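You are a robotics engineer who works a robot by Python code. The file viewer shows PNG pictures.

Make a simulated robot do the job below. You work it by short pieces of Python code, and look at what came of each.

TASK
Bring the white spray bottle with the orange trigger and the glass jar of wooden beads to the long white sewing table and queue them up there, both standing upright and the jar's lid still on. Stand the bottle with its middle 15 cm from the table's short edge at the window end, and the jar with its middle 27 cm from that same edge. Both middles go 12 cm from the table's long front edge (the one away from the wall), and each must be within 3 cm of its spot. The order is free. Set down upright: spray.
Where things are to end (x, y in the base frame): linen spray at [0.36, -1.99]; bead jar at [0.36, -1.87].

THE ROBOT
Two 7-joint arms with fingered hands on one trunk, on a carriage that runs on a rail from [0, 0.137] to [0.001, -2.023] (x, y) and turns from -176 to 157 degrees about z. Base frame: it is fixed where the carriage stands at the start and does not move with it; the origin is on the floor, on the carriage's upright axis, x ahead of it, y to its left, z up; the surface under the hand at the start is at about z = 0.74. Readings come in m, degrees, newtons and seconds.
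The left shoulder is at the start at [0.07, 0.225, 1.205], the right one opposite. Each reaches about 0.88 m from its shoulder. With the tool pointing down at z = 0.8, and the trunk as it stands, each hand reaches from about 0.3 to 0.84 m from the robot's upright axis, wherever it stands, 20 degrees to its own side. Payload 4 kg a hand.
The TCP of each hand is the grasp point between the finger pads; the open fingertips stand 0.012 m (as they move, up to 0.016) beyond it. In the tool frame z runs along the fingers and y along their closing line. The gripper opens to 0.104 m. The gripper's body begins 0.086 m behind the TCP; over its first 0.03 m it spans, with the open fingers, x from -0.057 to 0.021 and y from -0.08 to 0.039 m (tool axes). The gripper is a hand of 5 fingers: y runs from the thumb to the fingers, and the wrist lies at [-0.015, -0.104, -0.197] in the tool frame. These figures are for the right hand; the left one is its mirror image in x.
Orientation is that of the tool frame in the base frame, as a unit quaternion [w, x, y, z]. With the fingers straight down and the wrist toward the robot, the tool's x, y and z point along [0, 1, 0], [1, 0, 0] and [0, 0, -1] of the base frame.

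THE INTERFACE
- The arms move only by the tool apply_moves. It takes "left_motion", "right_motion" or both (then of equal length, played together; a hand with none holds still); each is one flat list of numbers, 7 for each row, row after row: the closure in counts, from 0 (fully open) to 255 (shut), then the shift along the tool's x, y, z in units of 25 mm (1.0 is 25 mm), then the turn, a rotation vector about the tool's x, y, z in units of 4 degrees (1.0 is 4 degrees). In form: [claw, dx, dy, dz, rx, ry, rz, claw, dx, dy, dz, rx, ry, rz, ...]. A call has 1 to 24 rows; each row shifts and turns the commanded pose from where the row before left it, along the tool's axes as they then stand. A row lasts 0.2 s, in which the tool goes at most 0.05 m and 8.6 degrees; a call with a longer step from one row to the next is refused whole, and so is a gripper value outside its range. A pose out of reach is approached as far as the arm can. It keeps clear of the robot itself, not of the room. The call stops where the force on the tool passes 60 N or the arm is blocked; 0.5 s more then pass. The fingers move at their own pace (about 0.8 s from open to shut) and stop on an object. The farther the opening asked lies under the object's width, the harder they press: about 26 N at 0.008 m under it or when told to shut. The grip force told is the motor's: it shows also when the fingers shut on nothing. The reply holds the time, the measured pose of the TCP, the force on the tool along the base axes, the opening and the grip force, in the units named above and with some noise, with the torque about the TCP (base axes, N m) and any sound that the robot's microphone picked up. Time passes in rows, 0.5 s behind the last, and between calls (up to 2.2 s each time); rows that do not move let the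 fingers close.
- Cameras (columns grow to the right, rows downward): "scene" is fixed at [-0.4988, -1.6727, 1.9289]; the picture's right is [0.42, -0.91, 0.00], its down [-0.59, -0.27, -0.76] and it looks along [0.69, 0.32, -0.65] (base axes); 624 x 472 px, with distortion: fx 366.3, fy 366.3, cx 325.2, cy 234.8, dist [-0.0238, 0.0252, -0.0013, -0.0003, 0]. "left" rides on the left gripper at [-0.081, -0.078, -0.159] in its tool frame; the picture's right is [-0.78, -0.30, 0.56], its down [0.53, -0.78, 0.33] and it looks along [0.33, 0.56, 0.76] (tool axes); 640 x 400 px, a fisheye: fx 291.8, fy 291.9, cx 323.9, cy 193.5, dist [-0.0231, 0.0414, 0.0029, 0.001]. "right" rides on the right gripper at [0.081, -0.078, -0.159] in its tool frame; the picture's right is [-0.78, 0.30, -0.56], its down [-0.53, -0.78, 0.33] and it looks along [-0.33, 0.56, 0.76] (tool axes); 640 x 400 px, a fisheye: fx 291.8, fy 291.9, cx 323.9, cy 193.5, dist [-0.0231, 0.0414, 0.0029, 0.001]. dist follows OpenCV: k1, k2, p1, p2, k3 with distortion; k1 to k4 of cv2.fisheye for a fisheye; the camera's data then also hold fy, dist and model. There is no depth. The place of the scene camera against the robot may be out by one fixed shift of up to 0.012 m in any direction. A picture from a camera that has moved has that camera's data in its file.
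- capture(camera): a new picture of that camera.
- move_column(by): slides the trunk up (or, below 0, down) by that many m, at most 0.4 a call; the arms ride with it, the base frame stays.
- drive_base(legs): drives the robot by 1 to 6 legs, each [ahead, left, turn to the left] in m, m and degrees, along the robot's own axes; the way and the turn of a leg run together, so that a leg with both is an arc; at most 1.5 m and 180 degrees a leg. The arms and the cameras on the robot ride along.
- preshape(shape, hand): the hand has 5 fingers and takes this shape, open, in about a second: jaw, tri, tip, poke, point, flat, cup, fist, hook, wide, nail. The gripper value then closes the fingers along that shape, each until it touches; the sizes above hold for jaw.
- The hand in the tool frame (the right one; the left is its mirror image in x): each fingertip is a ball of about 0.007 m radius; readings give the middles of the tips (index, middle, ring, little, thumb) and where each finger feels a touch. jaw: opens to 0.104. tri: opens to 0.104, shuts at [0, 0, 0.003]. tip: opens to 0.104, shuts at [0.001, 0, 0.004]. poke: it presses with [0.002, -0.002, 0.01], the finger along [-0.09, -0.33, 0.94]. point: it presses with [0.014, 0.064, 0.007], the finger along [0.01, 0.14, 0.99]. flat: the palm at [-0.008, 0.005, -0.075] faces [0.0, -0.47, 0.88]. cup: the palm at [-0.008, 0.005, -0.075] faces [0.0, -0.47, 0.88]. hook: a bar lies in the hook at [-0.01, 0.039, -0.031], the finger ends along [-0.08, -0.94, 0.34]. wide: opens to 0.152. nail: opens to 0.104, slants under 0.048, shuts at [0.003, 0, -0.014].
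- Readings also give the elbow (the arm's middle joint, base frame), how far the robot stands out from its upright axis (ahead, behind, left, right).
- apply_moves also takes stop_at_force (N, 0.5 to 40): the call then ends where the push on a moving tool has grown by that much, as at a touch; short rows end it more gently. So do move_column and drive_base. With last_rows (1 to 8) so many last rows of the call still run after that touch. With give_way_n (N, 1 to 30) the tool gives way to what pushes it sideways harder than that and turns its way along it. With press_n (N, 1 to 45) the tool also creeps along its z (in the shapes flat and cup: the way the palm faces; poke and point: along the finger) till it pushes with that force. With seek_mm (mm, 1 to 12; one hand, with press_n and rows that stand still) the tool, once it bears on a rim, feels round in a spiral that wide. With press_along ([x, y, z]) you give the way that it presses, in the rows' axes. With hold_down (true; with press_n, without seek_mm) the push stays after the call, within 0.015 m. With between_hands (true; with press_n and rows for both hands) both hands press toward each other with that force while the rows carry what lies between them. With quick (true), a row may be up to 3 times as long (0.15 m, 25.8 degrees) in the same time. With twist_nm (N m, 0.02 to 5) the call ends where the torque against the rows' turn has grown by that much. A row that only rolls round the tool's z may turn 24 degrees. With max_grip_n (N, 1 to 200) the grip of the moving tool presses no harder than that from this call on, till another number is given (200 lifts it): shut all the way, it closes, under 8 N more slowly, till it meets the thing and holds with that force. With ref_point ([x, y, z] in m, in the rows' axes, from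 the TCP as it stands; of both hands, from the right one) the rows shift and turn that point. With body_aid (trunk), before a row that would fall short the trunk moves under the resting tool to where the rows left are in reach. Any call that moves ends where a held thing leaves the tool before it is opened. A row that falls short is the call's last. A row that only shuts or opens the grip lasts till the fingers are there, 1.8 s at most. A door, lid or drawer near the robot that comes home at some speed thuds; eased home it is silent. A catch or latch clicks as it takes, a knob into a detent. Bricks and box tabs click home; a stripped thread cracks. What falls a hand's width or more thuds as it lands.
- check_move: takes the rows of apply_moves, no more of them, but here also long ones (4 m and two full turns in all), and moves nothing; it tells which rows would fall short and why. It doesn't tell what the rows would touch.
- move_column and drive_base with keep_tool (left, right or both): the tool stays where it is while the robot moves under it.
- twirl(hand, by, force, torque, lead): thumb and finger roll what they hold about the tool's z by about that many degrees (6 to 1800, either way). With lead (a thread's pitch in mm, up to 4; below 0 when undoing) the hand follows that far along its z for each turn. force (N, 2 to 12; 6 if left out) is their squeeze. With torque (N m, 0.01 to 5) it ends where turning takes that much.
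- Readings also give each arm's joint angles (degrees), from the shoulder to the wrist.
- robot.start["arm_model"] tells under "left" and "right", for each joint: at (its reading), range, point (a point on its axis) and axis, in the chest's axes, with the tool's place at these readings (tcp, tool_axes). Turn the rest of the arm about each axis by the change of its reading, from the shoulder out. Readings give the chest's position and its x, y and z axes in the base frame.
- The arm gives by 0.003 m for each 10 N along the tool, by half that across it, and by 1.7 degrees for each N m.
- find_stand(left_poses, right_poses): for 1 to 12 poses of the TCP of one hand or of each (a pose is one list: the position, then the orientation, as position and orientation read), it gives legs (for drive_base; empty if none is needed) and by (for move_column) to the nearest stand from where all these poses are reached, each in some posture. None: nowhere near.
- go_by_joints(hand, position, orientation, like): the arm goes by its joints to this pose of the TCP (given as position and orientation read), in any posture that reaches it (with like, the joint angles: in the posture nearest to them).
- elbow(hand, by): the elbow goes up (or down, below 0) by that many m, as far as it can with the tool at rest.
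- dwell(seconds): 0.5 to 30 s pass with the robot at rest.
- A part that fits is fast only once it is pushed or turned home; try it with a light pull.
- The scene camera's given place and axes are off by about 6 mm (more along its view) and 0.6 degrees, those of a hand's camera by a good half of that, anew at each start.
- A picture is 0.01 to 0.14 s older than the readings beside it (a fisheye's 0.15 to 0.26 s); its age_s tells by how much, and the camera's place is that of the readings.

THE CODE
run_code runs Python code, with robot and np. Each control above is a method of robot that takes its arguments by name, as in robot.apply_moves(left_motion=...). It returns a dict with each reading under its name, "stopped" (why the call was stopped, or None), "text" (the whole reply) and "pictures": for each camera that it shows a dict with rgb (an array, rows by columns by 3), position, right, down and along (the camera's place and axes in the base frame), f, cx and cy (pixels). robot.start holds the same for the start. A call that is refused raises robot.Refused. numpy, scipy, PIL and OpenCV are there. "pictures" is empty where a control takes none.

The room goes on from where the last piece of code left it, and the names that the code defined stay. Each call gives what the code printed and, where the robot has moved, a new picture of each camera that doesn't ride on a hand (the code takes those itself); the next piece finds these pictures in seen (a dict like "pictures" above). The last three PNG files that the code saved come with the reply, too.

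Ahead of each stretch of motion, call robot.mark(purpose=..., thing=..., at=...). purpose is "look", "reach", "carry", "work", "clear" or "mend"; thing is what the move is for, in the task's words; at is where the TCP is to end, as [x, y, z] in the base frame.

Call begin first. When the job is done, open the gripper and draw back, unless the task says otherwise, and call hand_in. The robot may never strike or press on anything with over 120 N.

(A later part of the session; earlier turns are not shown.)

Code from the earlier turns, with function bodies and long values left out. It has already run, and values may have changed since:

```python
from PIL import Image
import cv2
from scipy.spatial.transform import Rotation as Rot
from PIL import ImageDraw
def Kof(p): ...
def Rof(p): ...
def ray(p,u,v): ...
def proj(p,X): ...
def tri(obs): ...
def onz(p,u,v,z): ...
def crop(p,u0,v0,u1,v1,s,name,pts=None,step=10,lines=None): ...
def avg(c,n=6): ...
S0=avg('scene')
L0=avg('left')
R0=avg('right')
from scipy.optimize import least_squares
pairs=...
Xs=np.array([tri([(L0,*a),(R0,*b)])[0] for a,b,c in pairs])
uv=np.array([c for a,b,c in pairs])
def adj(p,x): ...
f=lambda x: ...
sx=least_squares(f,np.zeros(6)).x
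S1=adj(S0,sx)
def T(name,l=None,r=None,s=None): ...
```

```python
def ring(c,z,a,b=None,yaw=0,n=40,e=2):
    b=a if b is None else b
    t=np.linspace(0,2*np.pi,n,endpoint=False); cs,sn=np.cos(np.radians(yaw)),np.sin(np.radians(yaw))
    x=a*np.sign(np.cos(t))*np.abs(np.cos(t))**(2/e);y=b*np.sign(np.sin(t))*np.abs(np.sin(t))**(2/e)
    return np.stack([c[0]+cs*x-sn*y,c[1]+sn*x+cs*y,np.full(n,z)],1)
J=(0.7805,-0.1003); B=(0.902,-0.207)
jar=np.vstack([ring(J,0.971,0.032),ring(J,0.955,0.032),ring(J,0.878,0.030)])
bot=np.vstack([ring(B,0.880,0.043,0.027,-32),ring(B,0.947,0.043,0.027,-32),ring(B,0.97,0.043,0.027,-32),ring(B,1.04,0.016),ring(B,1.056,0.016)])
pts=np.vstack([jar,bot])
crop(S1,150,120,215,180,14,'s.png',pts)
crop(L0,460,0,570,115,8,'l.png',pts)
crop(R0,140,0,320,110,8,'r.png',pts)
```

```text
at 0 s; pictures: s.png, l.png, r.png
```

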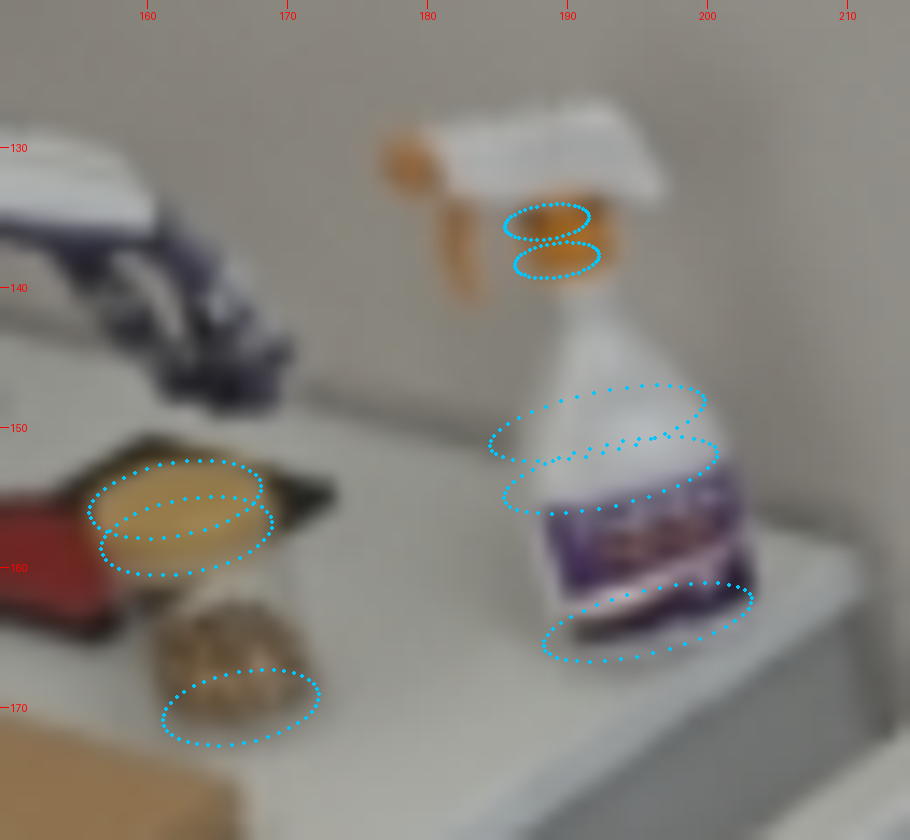

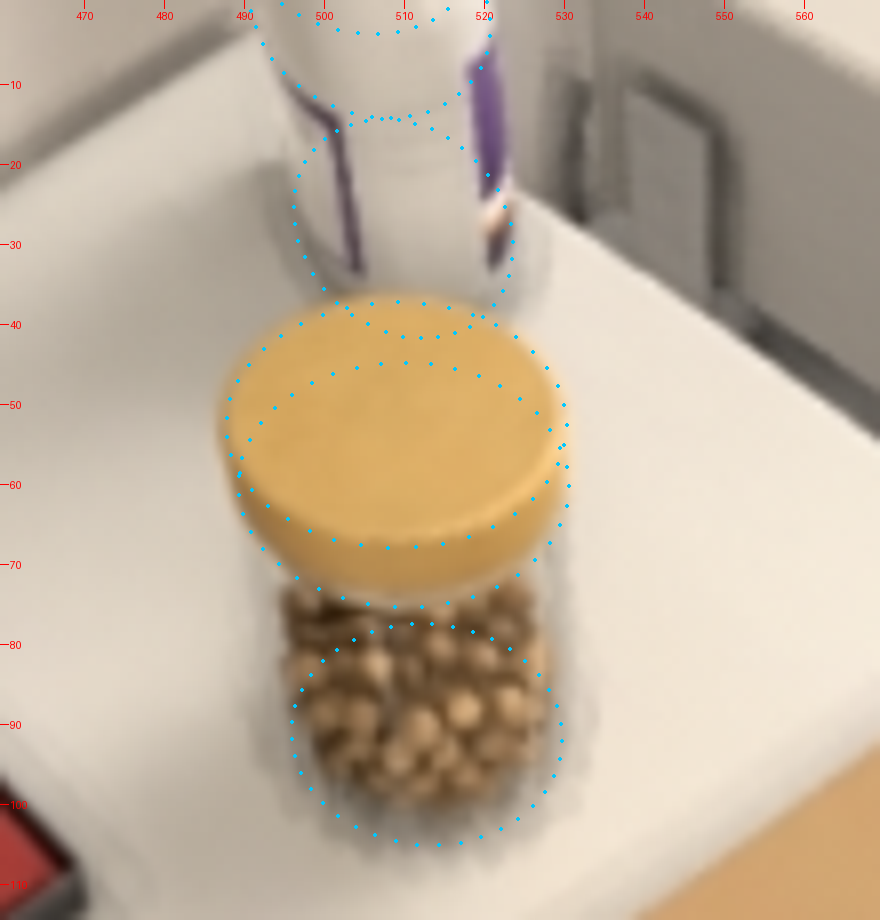

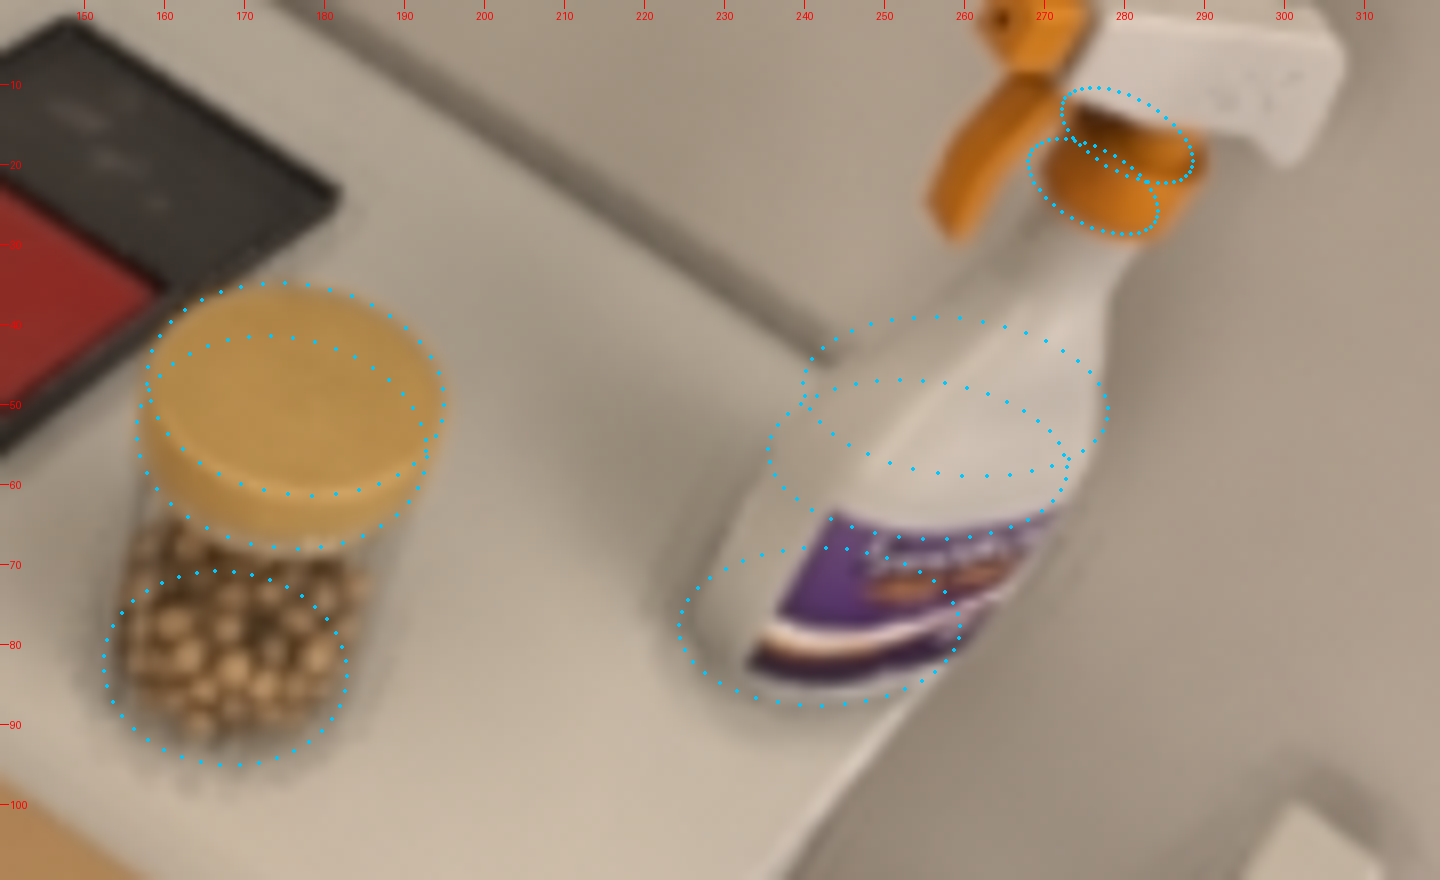

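```python
from scipy.spatial.transform import Slerp
def q2R(q): return Rot.from_quat([q[1],q[2],q[3],q[0]])
def R2q(R): q=R.as_quat(); return [float(q[3]),float(q[0]),float(q[1]),float(q[2])]
def side(hand,yaw,pitch):
    a,b=np.radians([yaw,pitch]); z=np.array([np.cos(a)*np.cos(b),np.sin(a)*np.cos(b),-np.sin(b)])
    y=np.array([np.sin(a),-np.cos(a),0])*(1 if hand=='right' else -1)
    return Rot.from_matrix(np.array([np.cross(y,z),y,z]).T)
def pose(r,h): return np.array(r[h+'_position']),q2R(r[h+'_orientation'])
def bez(cp,s):
    cp=[np.array(c,float) for c in cp]
    while len(cp)>1: cp=[a*(1-s)+b*s for a,b in zip(cp[:-1],cp[1:])]
    return cp[0]
def prof(n,ramp=0.3):
    t=(np.arange(n)+.5)/n; v=np.minimum(1,np.minimum(t,1-t)/ramp); return np.r_[0,np.cumsum(v)/v.sum()]
def path(cp,R0_,R1_,n,rs=(0,1),ramp=0.3):
    ss=np.linspace(0,1,200); Pp=np.array([bez(cp,s) for s in ss]); L=np.r_[0,np.cumsum(np.linalg.norm(np.diff(Pp,axis=0),axis=1))]; L/=max(L[-1],1e-9)
    sl=Slerp([0,1],Rot.concatenate([R0_,R1_])); out=[]
    for u in prof(n,ramp):
        out.append((bez(cp,np.interp(u,L,ss)),sl(float(np.clip((u-rs[0])/(rs[1]-rs[0]),0,1)))))
    return out
def rows(ps,claw):
    out=[];cl=np.broadcast_to(claw,len(ps)-1);m=[0,0]
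    for (p0,Ra),(p1,Rb),c in zip(ps[:-1],ps[1:],cl):
        d=Ra.inv().apply(p1-p0);w=np.degrees((Ra.inv()*Rb).as_rotvec())
        m=[max(m[0],np.linalg.norm(d)),max(m[1],np.linalg.norm(w))]
        out+= [float(c),*(d/0.025).tolist(),*(w/4).tolist()]
    print('rows',len(ps)-1,'max step',np.round(m,3))
    return out
def PP(p,R): return [*map(float,p),*R2q(R)]
st=robot.start
RJ=side('right',48,35); GJ=np.array([0.7805,-0.1003,0.929]); zJ=RJ.as_matrix()[:,2]
p0,Ra=pose(st,'right'); preJ=GJ-0.09*zJ
pa=path([p0,preJ-0.13*zJ,preJ],Ra,RJ,14,rs=(0,0.9))
mv=rows(pa+[(GJ,RJ)],0)
print(robot.check_move(right_motion=mv)['text'])
RB=side('left',-30,22); GB=np.array([0.904,-0.209,0.945])
print(robot.find_stand(left_poses=[PP(GB,RB),PP(GB+[0,0,0.06],RB),PP(GB-0.12*RB.as_matrix()[:,2],RB)])['text'])
print(robot.find_stand(left_poses=[PP([0.36,-1.99,0.808],side('left',-100,22))],right_poses=[PP([0.36,-1.87,0.792],side('right',-30,35))])['text'])
print('lamp',tri([(R0,374,212),(S1,275,204)]), onz(S1,275,205,0.76))
for z in (0.95,1.0,1.05,1.1): print(z,onz(S1,244,171,z),onz(S1,245.5,148,z+0.1))
print('iron',onz(S1,261,241,0.87),onz(S1,236,293,0.75),onz(S1,277,260,0.75),'spool',onz(S1,396,312,0.74),onz(S1,406,320,0.75),onz(S1,448,333,0.74),onz(S1,455,315,0.75),onz(S1,470,320,0.75),onz(S1,506,318,0.74),onz(S1,524,352,0.74))
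```

```text
rows 15 max step [0.09  7.744]
right hand would fall short: row 11, 12, 13, 14, 15 (row 11: joint 1, 7 at its end (1 is at the shoulder); short by 0.02 m and 4.0 degrees; another posture of the arm reaches the last pose; with body_aid the robot looks for a place from which the rows are in reach)
right fingertips at the last pose, as now bent (base frame): [[0.827, -0.134, 0.932], [0.822, -0.142, 0.918], [0.813, -0.151, 0.906], [0.796, -0.168, 0.905], [0.738, -0.059, 0.928]]
legs: [[0.0, 0.0, -60.0]]
by: -0.1
legs: None
by: None
lamp (array([ 0.9226, -0.7122,  0.7368]), [0.0033, 0.0033]) [ 0.8821 -0.7369  0.76  ]
0.95 [ 0.8549 -0.5842  0.95  ] [ 0.9162 -0.5685  1.05  ]
1.0 [ 0.7861 -0.6395  1.    ] [ 0.8361 -0.631   1.1   ]
1.05 [ 0.7172 -0.6949  1.05  ] [ 0.7559 -0.6936  1.15  ]
1.1 [ 0.6483 -0.7503  1.1   ] [ 0.6757 -0.7561  1.2   ]
iron [ 0.4913 -0.9079  0.87  ] [ 0.2744 -0.9052  0.75  ] [ 0.5199 -0.9608  0.75  ] spool [ 0.4678 -1.545   0.74  ] [ 0.4381 -1.5929  0.75  ] [ 0.4534 -1.7555  0.74  ] [ 0.5429 -1.7646  0.75  ] [ 0.5427 -1.8227  0.75  ] [ 0.6212 -1.954   0.74  ] [ 0.4858 -2.0257  0.74  ]
at 0 s; pictures: scene
```

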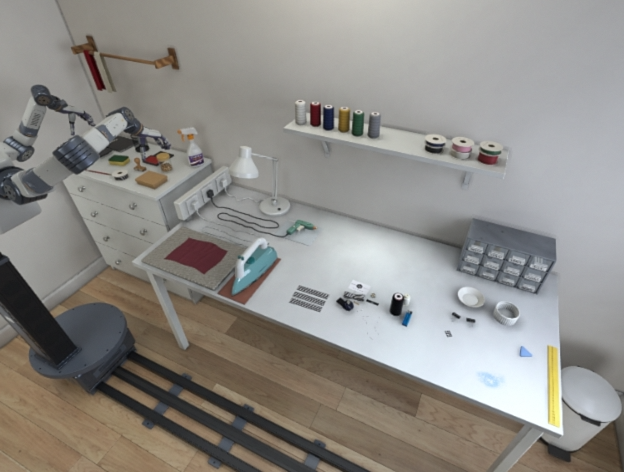

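```python
AM=robot.start['arm_model']
def fk(h,q,allp=False):
    m=AM[h];R=np.eye(3);t=np.zeros(3);pts=[]
    for i in range(7):
        a=np.array(m['axis'][i]);a/=np.linalg.norm(a);p=np.array(m['point'][i]);pts.append(R@p+t)
        Ri=Rot.from_rotvec(a*np.radians(q[i]-m['at'][i])).as_matrix()
        t=R@(p-Ri@p)+t;R=R@Ri
    P_=R@np.array(m['tcp'])+t;Rt=Rot.from_matrix(R@np.array(m['tool_axes']).T)
    return (P_,Rt,pts) if allp else (P_,Rt)
def tochest(p,R,stand):
    y,hd,z=stand;H=Rot.from_euler('z',hd,degrees=True)
    return H.inv().apply(np.array(p)-[0,y,z]),H.inv()*R
def ik(h,p,R,stand,q0,w=0.002):
    pc,Rc=tochest(p,R,stand);rg=np.array(AM[h]['range'])
    def f(q):
        P_,Rt=fk(h,q);return np.r_[P_-pc,0.3*(Rt*Rc.inv()).as_rotvec(),w*np.radians(q-np.array(q0))]
    s=least_squares(f,np.clip(q0,rg[:,0]+1,rg[:,1]-1),bounds=(rg[:,0],rg[:,1]))
    e=np.linalg.norm(s.fun[:6]);pts=fk(h,s.x,True)[2];H=Rot.from_euler('z',stand[1],degrees=True)
    o=np.array([0,stand[0],stand[2]])
    return s.x,e,H.apply(pts[3])+o,H.apply(pts[5])+o
def sols(h,p,R,stand,n=14,seed=0):
    rng=np.random.default_rng(seed);rg=np.array(AM[h]['range']);out=[]
    for i in range(n):
        q0=rg[:,0]+(rg[:,1]-rg[:,0])*(0.15+0.7*rng.random(7))
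        q,e,el,wr=ik(h,p,R,stand,q0,w=0.0005)
        if e<0.002: out.append((np.minimum(q-rg[:,0],rg[:,1]-q).min(),q,el,wr))
    out.sort(key=lambda x:-x[0])
    for m,q,el,wr in out[:7]: print('  ',round(m),q.round(),el.round(2),wr.round(2))
print('jar');sols('right',GJ,RJ,(0,0,1.205),24)
print('bottle');sols('left',GB,RB,(-0.2,-25,1.205),24)
print('place bottle');sols('left',[0.36,-1.99,0.808],side('left',-100,22),(-1.45,-50,1.205),24)
print('place jar');sols('right',[0.36,-1.87,0.792],side('right',-25,35),(-1.45,-50,1.205),24)
q=np.array(st['right_joint angles'])
for p,R in pa+[(GJ,RJ)]:
    q,e,el,wr=ik('right',p,R,(0,0,1.205),q);print(q.round(),round(e,4),el.round(2))
```

```text
jar
   44 [ 49.  21. -50.  74.   8. -45. 112.] [ 0.32 -0.33  1.  ] [ 0.59 -0.16  1.03]
   42 [ 60.  27. -71.  74.  11. -43. 130.] [ 0.34 -0.36  1.06] [ 0.59 -0.16  1.03]
   32 [ 40.   9. -26.  74.   3. -47.  90.] [ 0.3  -0.27  0.96] [ 0.59 -0.16  1.03]
   31 [ 39.   8. -25.  74.   2. -47.  89.] [ 0.3  -0.27  0.95] [ 0.59 -0.16  1.03]
   26 [ 37.   3. -16.  74.   0. -47.  80.] [ 0.29 -0.24  0.95] [ 0.59 -0.16  1.03]
   15 [ 35.  -8.  -2.  74.  -4. -47.  65.] [ 0.28 -0.18  0.94] [ 0.59 -0.16  1.03]
   3 [ 37. -20.  16.  74.  -8. -45.  47.] [ 0.28 -0.12  0.96] [ 0.59 -0.16  1.03]
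bottle
   35 [ 42.  12. -10.  59. -37. -45. 132.] [ 0.4  -0.06  0.97] [ 0.69 -0.21  1.01]
   29 [ 45.  21. -27.  59. -28. -50. 143.] [ 0.42 -0.03  0.99] [ 0.69 -0.21  1.01]
   29 [ 42.   6.   1.  59. -43. -41. 125.] [ 0.39 -0.09  0.97] [ 0.69 -0.21  1.01]
   25 [ 42.   9.  -3.  59. 139.  43. -52.] [ 0.4  -0.08  0.97] [ 0.69 -0.21  1.  ]
   20 [ 43.  -3.  17.  59. -50. -34. 114.] [ 0.38 -0.14  0.97] [ 0.69 -0.21  1.01]
   18 [ 43.  16. -17.  59. 146.  47. -44.] [ 0.41 -0.05  0.98] [ 0.69 -0.21  1.  ]
   12 [ 47. -11.  36.  59. -58. -25. 102.] [ 0.37 -0.19  0.99] [ 0.69 -0.21  1.01]
place bottle
   26 [ 23.   3. -50.  75. 136.  38. -34.] [ 0.32 -1.47  0.9 ] [ 0.29 -1.79  0.87]
   23 [ 20.   0. -43.  75. -45. -34. 140.] [ 0.29 -1.47  0.89] [ 0.29 -1.79  0.87]
   13 [ 32.   9. -65.  75. -39. -45. 159.] [ 0.37 -1.48  0.92] [ 0.29 -1.79  0.87]
   12 [ 51.  12. -95.  75. 152.  56.   0.] [ 0.43 -1.52  0.99] [ 0.29 -1.79  0.87]
   9 [ 11. -14. -21.  75. 137.  21. -67.] [ 0.2  -1.48  0.89] [ 0.29 -1.79  0.87]
   5 [  62.   10. -112.   75.  -19.  -61. -167.] [ 0.44 -1.56  1.04] [ 0.29 -1.79  0.87]
   4 [  9. -19. -14.  75. -38. -18. 100.] [ 0.18 -1.49  0.89] [ 0.29 -1.79  0.87]
place jar
   28 [ 16.   5. -56.  91. 135.  79. -35.] [-0.07 -1.73  0.88] [ 0.25 -1.7   0.89]
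   26 [ 17.   5. -58.  91. -44. -80. 146.] [-0.07 -1.74  0.88] [ 0.25 -1.7   0.89]
   23 [ 20.   7. -62.  91. -41. -82. 149.] [-0.07 -1.76  0.89] [ 0.25 -1.7   0.89]
   23 [ 10.  -0. -48.  91. -51. -72. 139.] [-0.07 -1.69  0.87] [ 0.25 -1.7   0.89]
   16 [  4.  -7. -39.  91. 122.  65. -47.] [-0.06 -1.64  0.87] [ 0.25 -1.7   0.89]
   11 [ -0. -12. -32.  91. -63. -58. 129.] [-0.05 -1.61  0.87] [ 0.25 -1.7   0.89]
   11 [ 34.  12. -80.  91. -27. -91. 161.] [-0.04 -1.83  0.93] [ 0.25 -1.7   0.89]
[-14. 121.  23. 109. 100. -54.  35.] 0.0 [ 0.13 -0.51  1.38]
[-15. 121.  23. 109. 100. -53.  36.] 0.0 [ 0.13 -0.51  1.38]
[-17. 122.  23. 109.  99. -51.  39.] 0.0 [ 0.14 -0.51  1.38]
[-19. 122.  24. 109.  97. -47.  46.] 0.0 [ 0.15 -0.51  1.38]
[-24. 124.  24. 109.  93. -41.  56.] 0.0 [ 0.17 -0.5   1.38]
[-29. 126.  25. 109.  86. -35.  71.] 0.0 [ 0.19 -0.5   1.38]
[-37. 127.  29. 109.  74. -31.  88.] 0.0 [ 0.21 -0.49  1.36]
[-46. 127.  36. 108.  60. -31. 106.] 0.0 [ 0.23 -0.49  1.34]
[-56. 127.  44. 107.  47. -33. 123.] 0.0 [ 0.26 -0.49  1.31]
[-66. 129.  51. 105.  35. -36. 138.] 0.0 [ 0.28 -0.48  1.29]
[-66. 137.  43. 102.  21. -35. 165.] 0.0 [ 0.31 -0.45  1.3 ]
[-66. 142.  42.  99.  23. -36. 172.] 0.023 [ 0.33 -0.42  1.3 ]
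[-66. 146.  40.  96.  27. -34. 172.] 0.0349 [ 0.34 -0.4   1.31]
[-66. 147.  40.  95.  27. -34. 172.] 0.0414 [ 0.34 -0.4   1.31]
[-66. 147.  40.  95.  27. -33. 172.] 0.0441 [ 0.34 -0.4   1.31]
[-66. 147.  40.  94.  27. -30. 172.] 0.1218 [ 0.34 -0.4   1.31]
at 0 s; pictures: none, as the robot has not moved
```

```python
preJ=GJ-0.14*zJ
qs=np.array(st['right_joint angles'])
qg,e,el,wr=ik('right',preJ,RJ,(0,0,1.205),[49,30,-55,80,8,-45,112]);print(preJ,qg.round(),e,el,wr)
for s in np.linspace(0,1,11):
    P_,Rt,pts=fk('right',qs+(qg-qs)*s,True);o=np.array([0,0,1.205])
    print(round(s,1),(P_+o).round(3),'fing',(P_+o+Rt.apply([0,0.07,0])).round(2),'el',(pts[3]+o).round(2),'wr',(pts[5]+o).round(2))
q,e,el,wr=ik('right',GJ,RJ,(0,0,1.205),qg);print(q.round(),e,el)
```

```text
[ 0.70376324 -0.1855248   1.0093007 ] [ 49.  43. -49. 101.  21. -55. 114.] 1.045199360536415e-05 [ 0.27356296 -0.44565059  1.0440501 ] [ 0.51227477 -0.24209766  1.11022   ]
0.0 [ 0.527 -0.364  1.167] fing [ 0.6  -0.36  1.17] el [ 0.13 -0.51  1.38] wr [ 0.42 -0.38  1.36]
0.1 [ 0.529 -0.42   1.154] fing [ 0.6  -0.43  1.16] el [ 0.11 -0.54  1.34] wr [ 0.41 -0.43  1.34]
0.2 [ 0.531 -0.462  1.13 ] fing [ 0.6  -0.49  1.14] el [ 0.09 -0.55  1.3 ] wr [ 0.4  -0.47  1.31]
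0.3 [ 0.537 -0.486  1.098] fing [ 0.6  -0.52  1.1 ] el [ 0.09 -0.56  1.25] wr [ 0.4  -0.49  1.27]
0.4 [ 0.549 -0.493  1.063] fing [ 0.6  -0.53  1.07] el [ 0.09 -0.57  1.2 ] wr [ 0.4  -0.5   1.23]
0.5 [ 0.568 -0.48   1.029] fing [ 0.62 -0.53  1.03] el [ 0.1  -0.56  1.16] wr [ 0.42 -0.49  1.19]
0.6 [ 0.594 -0.449  1.001] fing [ 0.64 -0.5   1.  ] el [ 0.13 -0.55  1.12] wr [ 0.43 -0.46  1.16]
0.7 [ 0.624 -0.402  0.983] fing [ 0.67 -0.45  0.98] el [ 0.16 -0.53  1.09] wr [ 0.46 -0.42  1.13]
0.8 [ 0.656 -0.341  0.978] fing [ 0.7  -0.39  0.97] el [ 0.19 -0.51  1.06] wr [ 0.48 -0.37  1.11]
0.9 [ 0.684 -0.268  0.987] fing [ 0.73 -0.32  0.98] el [ 0.23 -0.48  1.05] wr [ 0.5  -0.31  1.11]
1.0 [ 0.704 -0.186  1.009] fing [ 0.76 -0.23  1.01] el [ 0.27 -0.45  1.04] wr [ 0.51 -0.24  1.11]
[ 51.  23. -54.  74.   9. -45. 116.] 1.6701441480768977e-05 [ 0.32717669 -0.3412768   1.01429201]
at 0 s; pictures: none, as the robot has not moved
```

```python
def show(r,keys=None):
    print('\n'.join(l for l in r['text'].split('\n') if not any(k in l for k in ('chest axes','_shape'))))
robot.mark(purpose='reach',thing='glass jar of wooden beads',at=GJ.tolist())
r=robot.go_by_joints(hand='right',position=preJ.tolist(),orientation=R2q(RJ),like=qg.tolist())
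show(r)
R1=avg('right',3);L1=avg('left',3)
B=(0.904,-0.209)
bot=np.vstack([ring(B,0.880,0.042,0.026,-30),ring(B,0.947,0.042,0.026,-30),ring(B,1.04,0.016),ring(B,1.056,0.016)])
crop(R1,0,0,640,400,2,'r.png',np.vstack([jar,bot]),step=50)
crop(L1,0,0,640,400,2,'l.png',None,step=50)
```

```text
t: 3.4
left_position: [0.5948, 0.1881, 1.1428]
left_orientation: [0.0, 0.707, 0.708, 0.001]
left_ft_force: [0.3, -0.2, -1.0]
left_ft_torque: [-0.01, -0.01, 0.0]
left_gripper_width: 0.1037
left_grip_force: 0.0
left_fingertips: [[-0.0063, 0.0581, 0.0029], [0.011, 0.0589, 0.0037], [0.0281, 0.0602, 0.0001], [0.0431, 0.0568, -0.0197], [-0.0009, -0.0587, 0.0022]]
left_joint angles: [66.6, 26.5, -30.2, 102.8, 39.6, -113.5, 35.9]
left_elbow: [0.3623, 0.367, 1.1003]
right_position: [0.7033, -0.1864, 1.0092]
right_orientation: [-0.187, 0.811, 0.359, 0.423]
right_ft_force: [0.0, 0.2, -0.5]
right_ft_torque: [-0.01, 0.01, -0.03]
right_gripper_width: 0.1039
right_grip_force: 0.0
right_fingertips: [[0.0057, 0.0582, 0.0035], [-0.0111, 0.059, 0.0037], [-0.0289, 0.0582, -0.0001], [-0.0434, 0.0576, -0.0189], [0.0006, -0.0586, 0.002]]
right_joint angles: [46.3, 41.4, -45.7, 100.7, 19.8, -56.2, 111.9]
right_elbow: [0.2716, -0.4391, 1.0339]
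trunk travel left (down, up): [-0.7, 0.24]
robot x, y, heading: [-0.0024, -0.0031, 0.0]
stands out: [0.762, 0.228, 0.444, 2.243]
chest position: [-0.0, 0.0002, 1.2055]
at 3 s; pictures: scene, r.png, l.png
```

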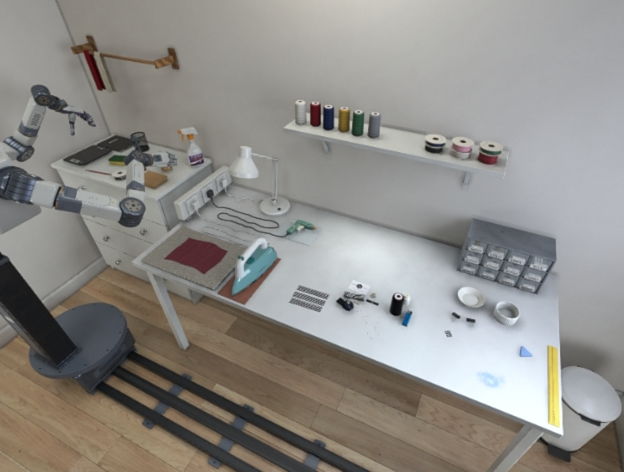

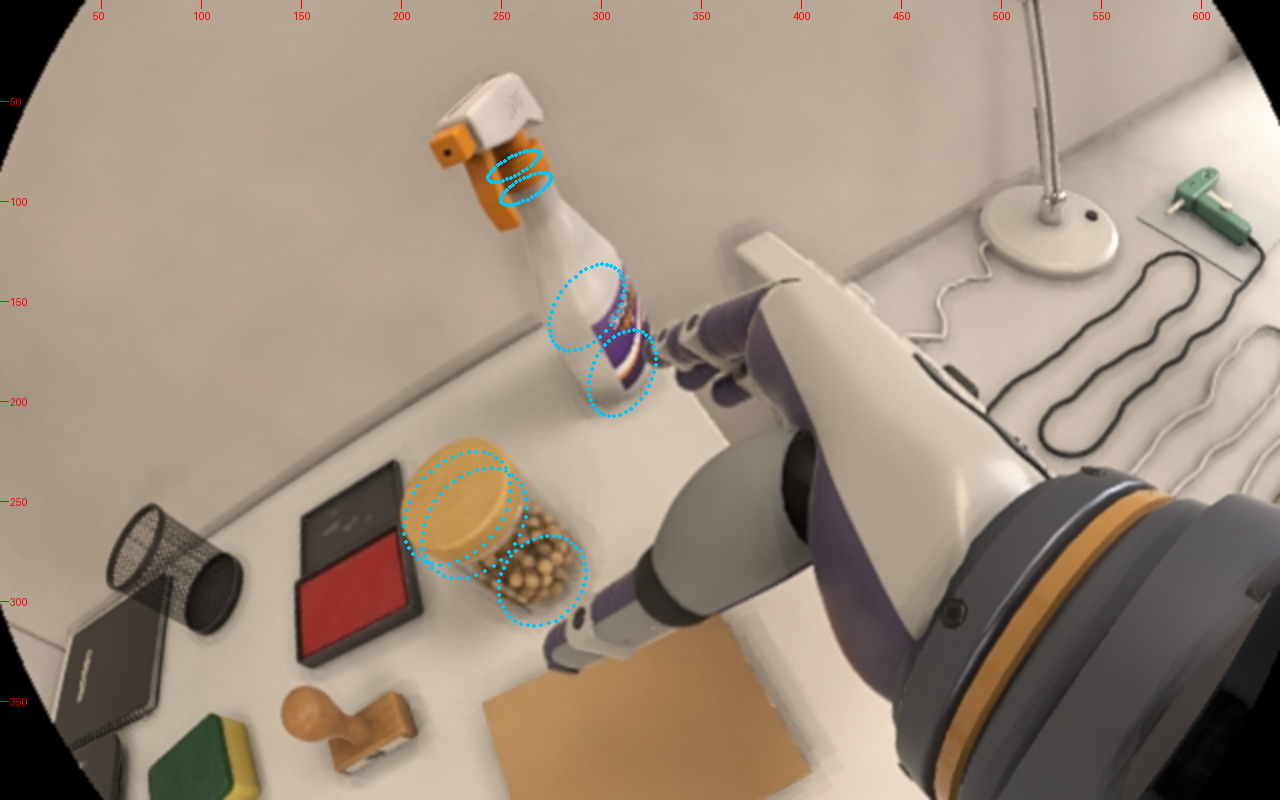

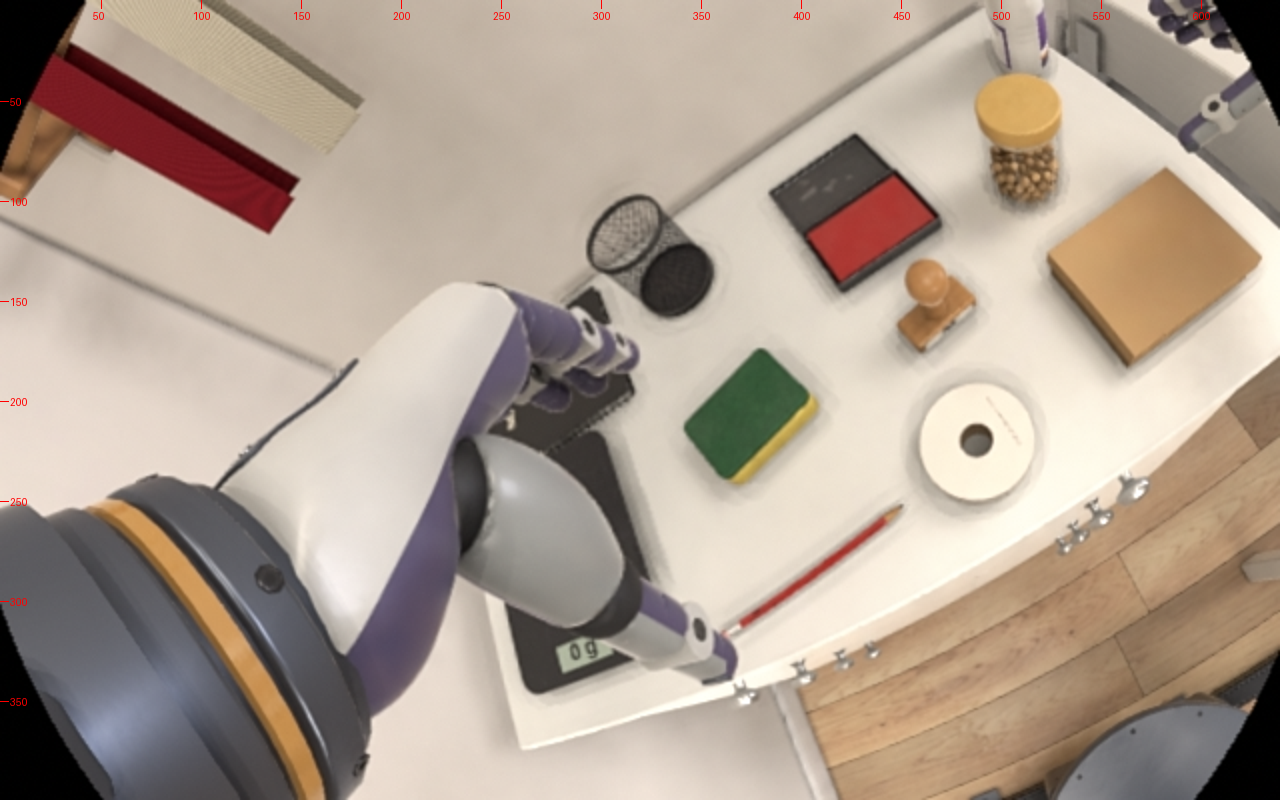

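```python
pr,Rr=pose(r,'right'); tips=Rr.apply(np.array(r['right_fingertips']))+pr
crop(R1,130,200,420,400,5,'r.png',tips)
crop(R1,190,20,390,220,5,'r2.png',tips)
crop(L1,540,0,640,100,8,'l.png',tips)
```

```text
at 3 s; pictures: r.png, r2.png, l.png
```

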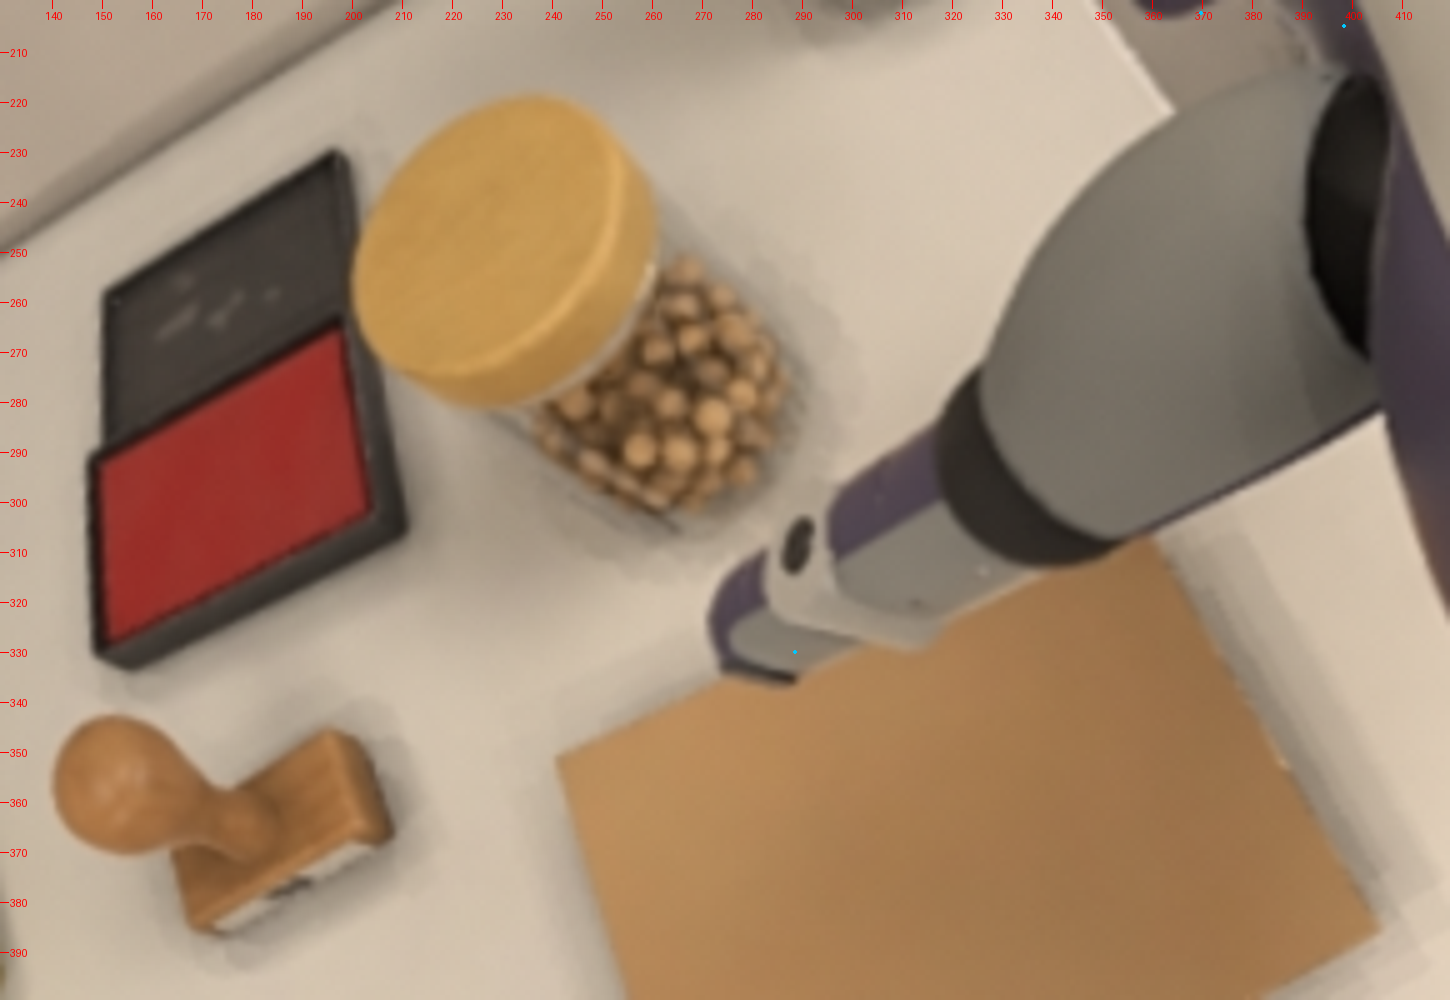

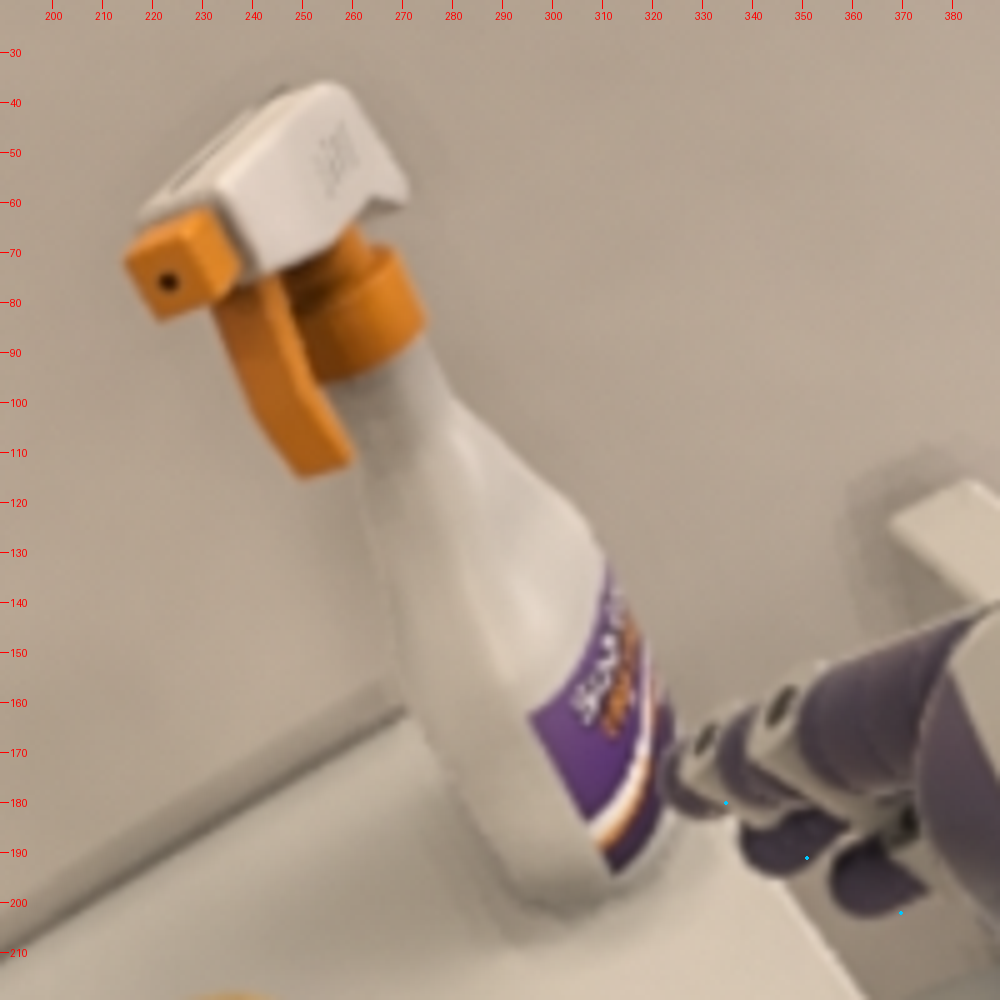

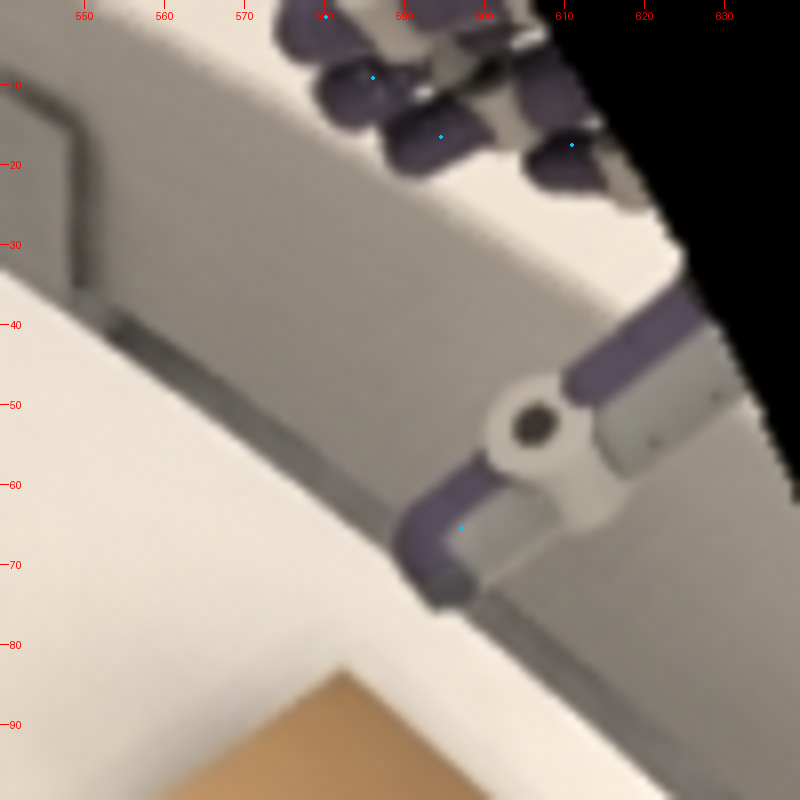

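```python
def adjc(p,x):
    q=dict(p);R=Rof(p);Rn=R@Rot.from_rotvec(x[:3]).as_matrix()
    q['right'],q['down'],q['along']=Rn.T;q['position']=p['position']+R@x[3:6];return q
views={'L0':('l',L0),'R0':('r',R0),'S0':('s',S0),'R1':('r',R1),'L1':('l',L1)}
obs={
'lid':dict(L0=(508.5,51.5),R0=(176.3,48.2),S0=(162.5,155.7),R1=(227.3,246.5)),
'c1':dict(L0=(582,83.5),R0=(179.7,126.5),S0=(166.5,175.5)),
'c2':dict(L0=(523,127.5),R0=(123.5,86),S0=(148.5,170.3),R1=(240.5,351)),
'c3':dict(L0=(566.5,178),R0=(83,125.5),S0=(134.7,179)),
'c4':dict(L0=(630,128.5),R0=(143.5,172),S0=(153.5,185.5),R1=(405.5,385.5)),
'knob':dict(L0=(462.5,140.5),R0=(93.5,40),S0=(136.5,160),R1=(153.5,356.5)),
'padfar':dict(R0=(182,24),S0=(173.5,154.7),R1=(198,229.5)),
'red':dict(L0=(467,108),R0=(139,51.5),R1=(203.5,301.5)),
'red2':dict(L0=(447,86.5),R0=(160,35.7),R1=(197.3,264)),
'spool':dict(L0=(488,220),R0=(37.7,80),S0=(120,172.3)),
'label_bl':dict(L0=(521,33.5),R0=(232.5,82.7),S0=(190.5,164.8),R1=(312,194.5)),
'label_tl':dict(L0=(517.7,7.5),R0=(243.5,63.3),S0=(188.5,155.7),R1=(295,163)),
'nozzle':dict(R0=(264.5,2),S0=(177.5,130.8),R1=(223,76)),
'collar':dict(R0=(280,21),S0=(190,136.2),R1=(261,82)),
'trig':dict(R0=(257.3,27.5),S0=(182.8,140.8),R1=(255,113.5)),
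'mat':dict(R0=(214,285),S0=(183,226)),
'lampbtn':dict(R1=(545.5,107.5),S0=(279.3,209.3)),
}
known=[('R1',tips[4],(283,324),2.5),('R1',tips[0],(330.5,175.5),2),('R1',tips[1],(346,187),2),('R1',tips[2],(363.5,195.5),2),('L1',tips[4],(595,67.5),1.5),('L1',tips[1],(583.5,11),1.5),('L1',tips[2],(592,17),1.5),('L1',tips[0],(578,3),1.5)]
def BA():
    names=list(obs);X0=np.array([tri([(views[v][1],*uv) for v,uv in obs[n].items()])[0] for n in names])
    def f(x):
        c={'l':x[:6],'r':x[6:12],'s':x[12:18]};X=x[18:].reshape(-1,3)
        V={k:adjc(p,c[t]) for k,(t,p) in views.items()};res=[]
        for n,Xi in zip(names,X):
            for v,uv in obs[n].items(): res+=list((proj(V[v],Xi)[0]-uv)/0.8)
        for v,Xi,uv,s in known: res+=list((proj(V[v],Xi)[0]-uv)/s)
        res+=list(x[:3]/0.005)+list(x[3:6]/0.003)+list(x[6:9]/0.005)+list(x[9:12]/0.003)+list(x[12:15]/0.008)+list(x[15:18]/0.008)
        return np.array(res)
    s=least_squares(f,np.r_[np.zeros(18),X0.ravel()],loss='soft_l1');x=s.x
    print('rms',np.sqrt(np.mean(s.fun**2)));print(x[:18].reshape(3,6).round(4))
    X=dict(zip(names,x[18:].reshape(-1,3)))
    for n in names: print(n,X[n].round(4))
    return {'left':x[:6],'right':x[6:12],'scene':x[12:18]},X
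CAL,X=BA()
Sc=adjc(S0,CAL['scene'])
for nm,q in [('near right',(562.3,434.3)),('near left',(132.5,262)),('far right',(557.5,273)),('edge',(400,369))]: print(nm,onz(Sc,*q,0.74))
J=X['lid'][:2];zt=X['lid'][2];B=X['collar'][:2]
jar=np.vstack([ring(J,zt,0.032),ring(J,zt-0.016,0.032),ring(J,0.878,0.030)])
bot=np.vstack([ring(B,0.880,0.042,0.026,-30),ring(B,0.947,0.042,0.026,-30),ring(B,1.04,0.016),ring(B,1.056,0.016)])
crop(adjc(R1,CAL['right']),170,20,400,340,3,'r.png',np.vstack([jar,bot,tips]),step=20)
```

```text
rms 0.42851326220077973
[[ 0.0043  0.001   0.002   0.001  -0.0006 -0.0013]
 [-0.0001  0.0024  0.0046  0.0041  0.0033 -0.003 ]
 [ 0.0077  0.0012 -0.001  -0.0008 -0.0028  0.0009]]
lid [ 0.7816 -0.1045  0.9704]
c1 [ 0.7012 -0.1882  0.9068]
c2 [ 0.7029 -0.0579  0.9068]
c3 [ 0.6033 -0.0586  0.906 ]
c4 [ 0.6015 -0.188   0.9047]
knob [0.7232 0.0369 0.9393]
padfar [ 0.9326 -0.0188  0.8864]
red [ 0.7954 -0.0142  0.8922]
red2 [ 0.8576 -0.0151  0.8942]
spool [0.6183 0.0674 0.9069]
label_bl [ 0.8637 -0.2057  0.8927]
label_tl [ 0.8654 -0.2062  0.9519]
nozzle [ 0.8553 -0.1855  1.0924]
collar [ 0.9024 -0.2169  1.0507]
trig [ 0.8679 -0.1941  1.035 ]
mat [ 0.5349 -0.3917  0.7474]
lampbtn [ 0.8693 -0.7751  0.7551]
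near right [ 0.2259 -2.1444  0.74  ]
near left [ 0.2353 -0.3536  0.74  ]
far right [ 0.982  -2.1504  0.74  ]
edge [ 0.2304 -1.6305  0.74  ]
at 3 s; pictures: r.png
```

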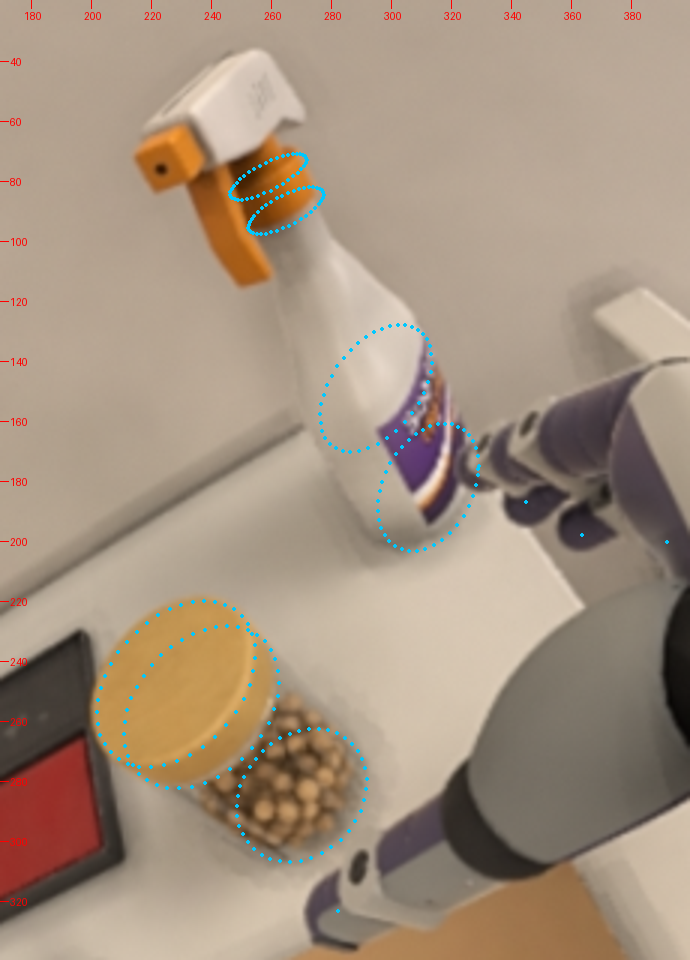

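```python
GJ=np.array([0.7820,-0.1040,0.930])
robot.mark(purpose='reach',thing='glass jar of wooden beads',at=GJ.tolist())
ps=path([preJ,GJ],RJ,RJ,7,ramp=0.4)
mv=rows(ps,[0,0,0,0,0,10,20])+[255,0,0,0,0,0,0]
r=robot.apply_moves(right_motion=mv,max_grip_n=20)
show(r)
R2=avg('right',2);L2=avg('left',2)
crop(R2,150,80,470,400,3,'r.png',step=20)
crop(L2,440,0,640,160,5,'l.png')
```

```text
rows 7 max step [0.033 0.   ]
t: 7.2
left_position: [0.595, 0.1883, 1.1427]
left_orientation: [0.0, 0.707, 0.708, 0.001]
left_ft_force: [0.5, -0.4, 0.3]
left_ft_torque: [-0.01, -0.01, -0.01]
left_gripper_width: 0.1037
left_grip_force: 0.0
left_fingertips: [[-0.0063, 0.0581, 0.0029], [0.011, 0.0589, 0.0037], [0.0281, 0.0602, 0.0001], [0.0431, 0.0568, -0.0197], [-0.0009, -0.0587, 0.0022]]
left_joint angles: [66.7, 26.5, -30.2, 102.8, 39.6, -113.6, 35.9]
left_elbow: [0.3623, 0.367, 1.1003]
right_position: [0.7831, -0.1032, 0.9278]
right_orientation: [-0.187, 0.81, 0.361, 0.423]
right_ft_force: [-0.4, 0.4, 0.4]
right_ft_torque: [-0.03, -0.05, -0.01]
right_gripper_width: 0.0564
right_grip_force: 20.1
right_fingertips: [[0.006, 0.0343, 0.0042], [-0.0113, 0.0361, 0.004], [-0.0282, 0.0349, 0.0], [-0.0431, 0.0322, -0.0125], [0.001, -0.0385, 0.0026]]
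right_touch: [[0.0057, 0.0302, 0.0033], [-0.0108, 0.0317, 0.0043], [-0.0272, 0.0287, 0.0012], -, [-0.0003, -0.0331, 0.0022]]
right_joint angles: [49.6, 21.4, -50.5, 73.2, 8.2, -44.9, 112.8]
right_elbow: [0.3242, -0.333, 1.0038]
right joints allow a turn about the tool's z of: [100.0, -110.0]
trunk travel left (down, up): [-0.7, 0.24]
robot x, y, heading: [-0.0024, -0.0031, 0.0]
stands out: [0.823, 0.228, 0.445, 2.243]
chest position: [0.0002, 0.0004, 1.2052]
at 7 s; pictures: scene, r.png, l.png
```

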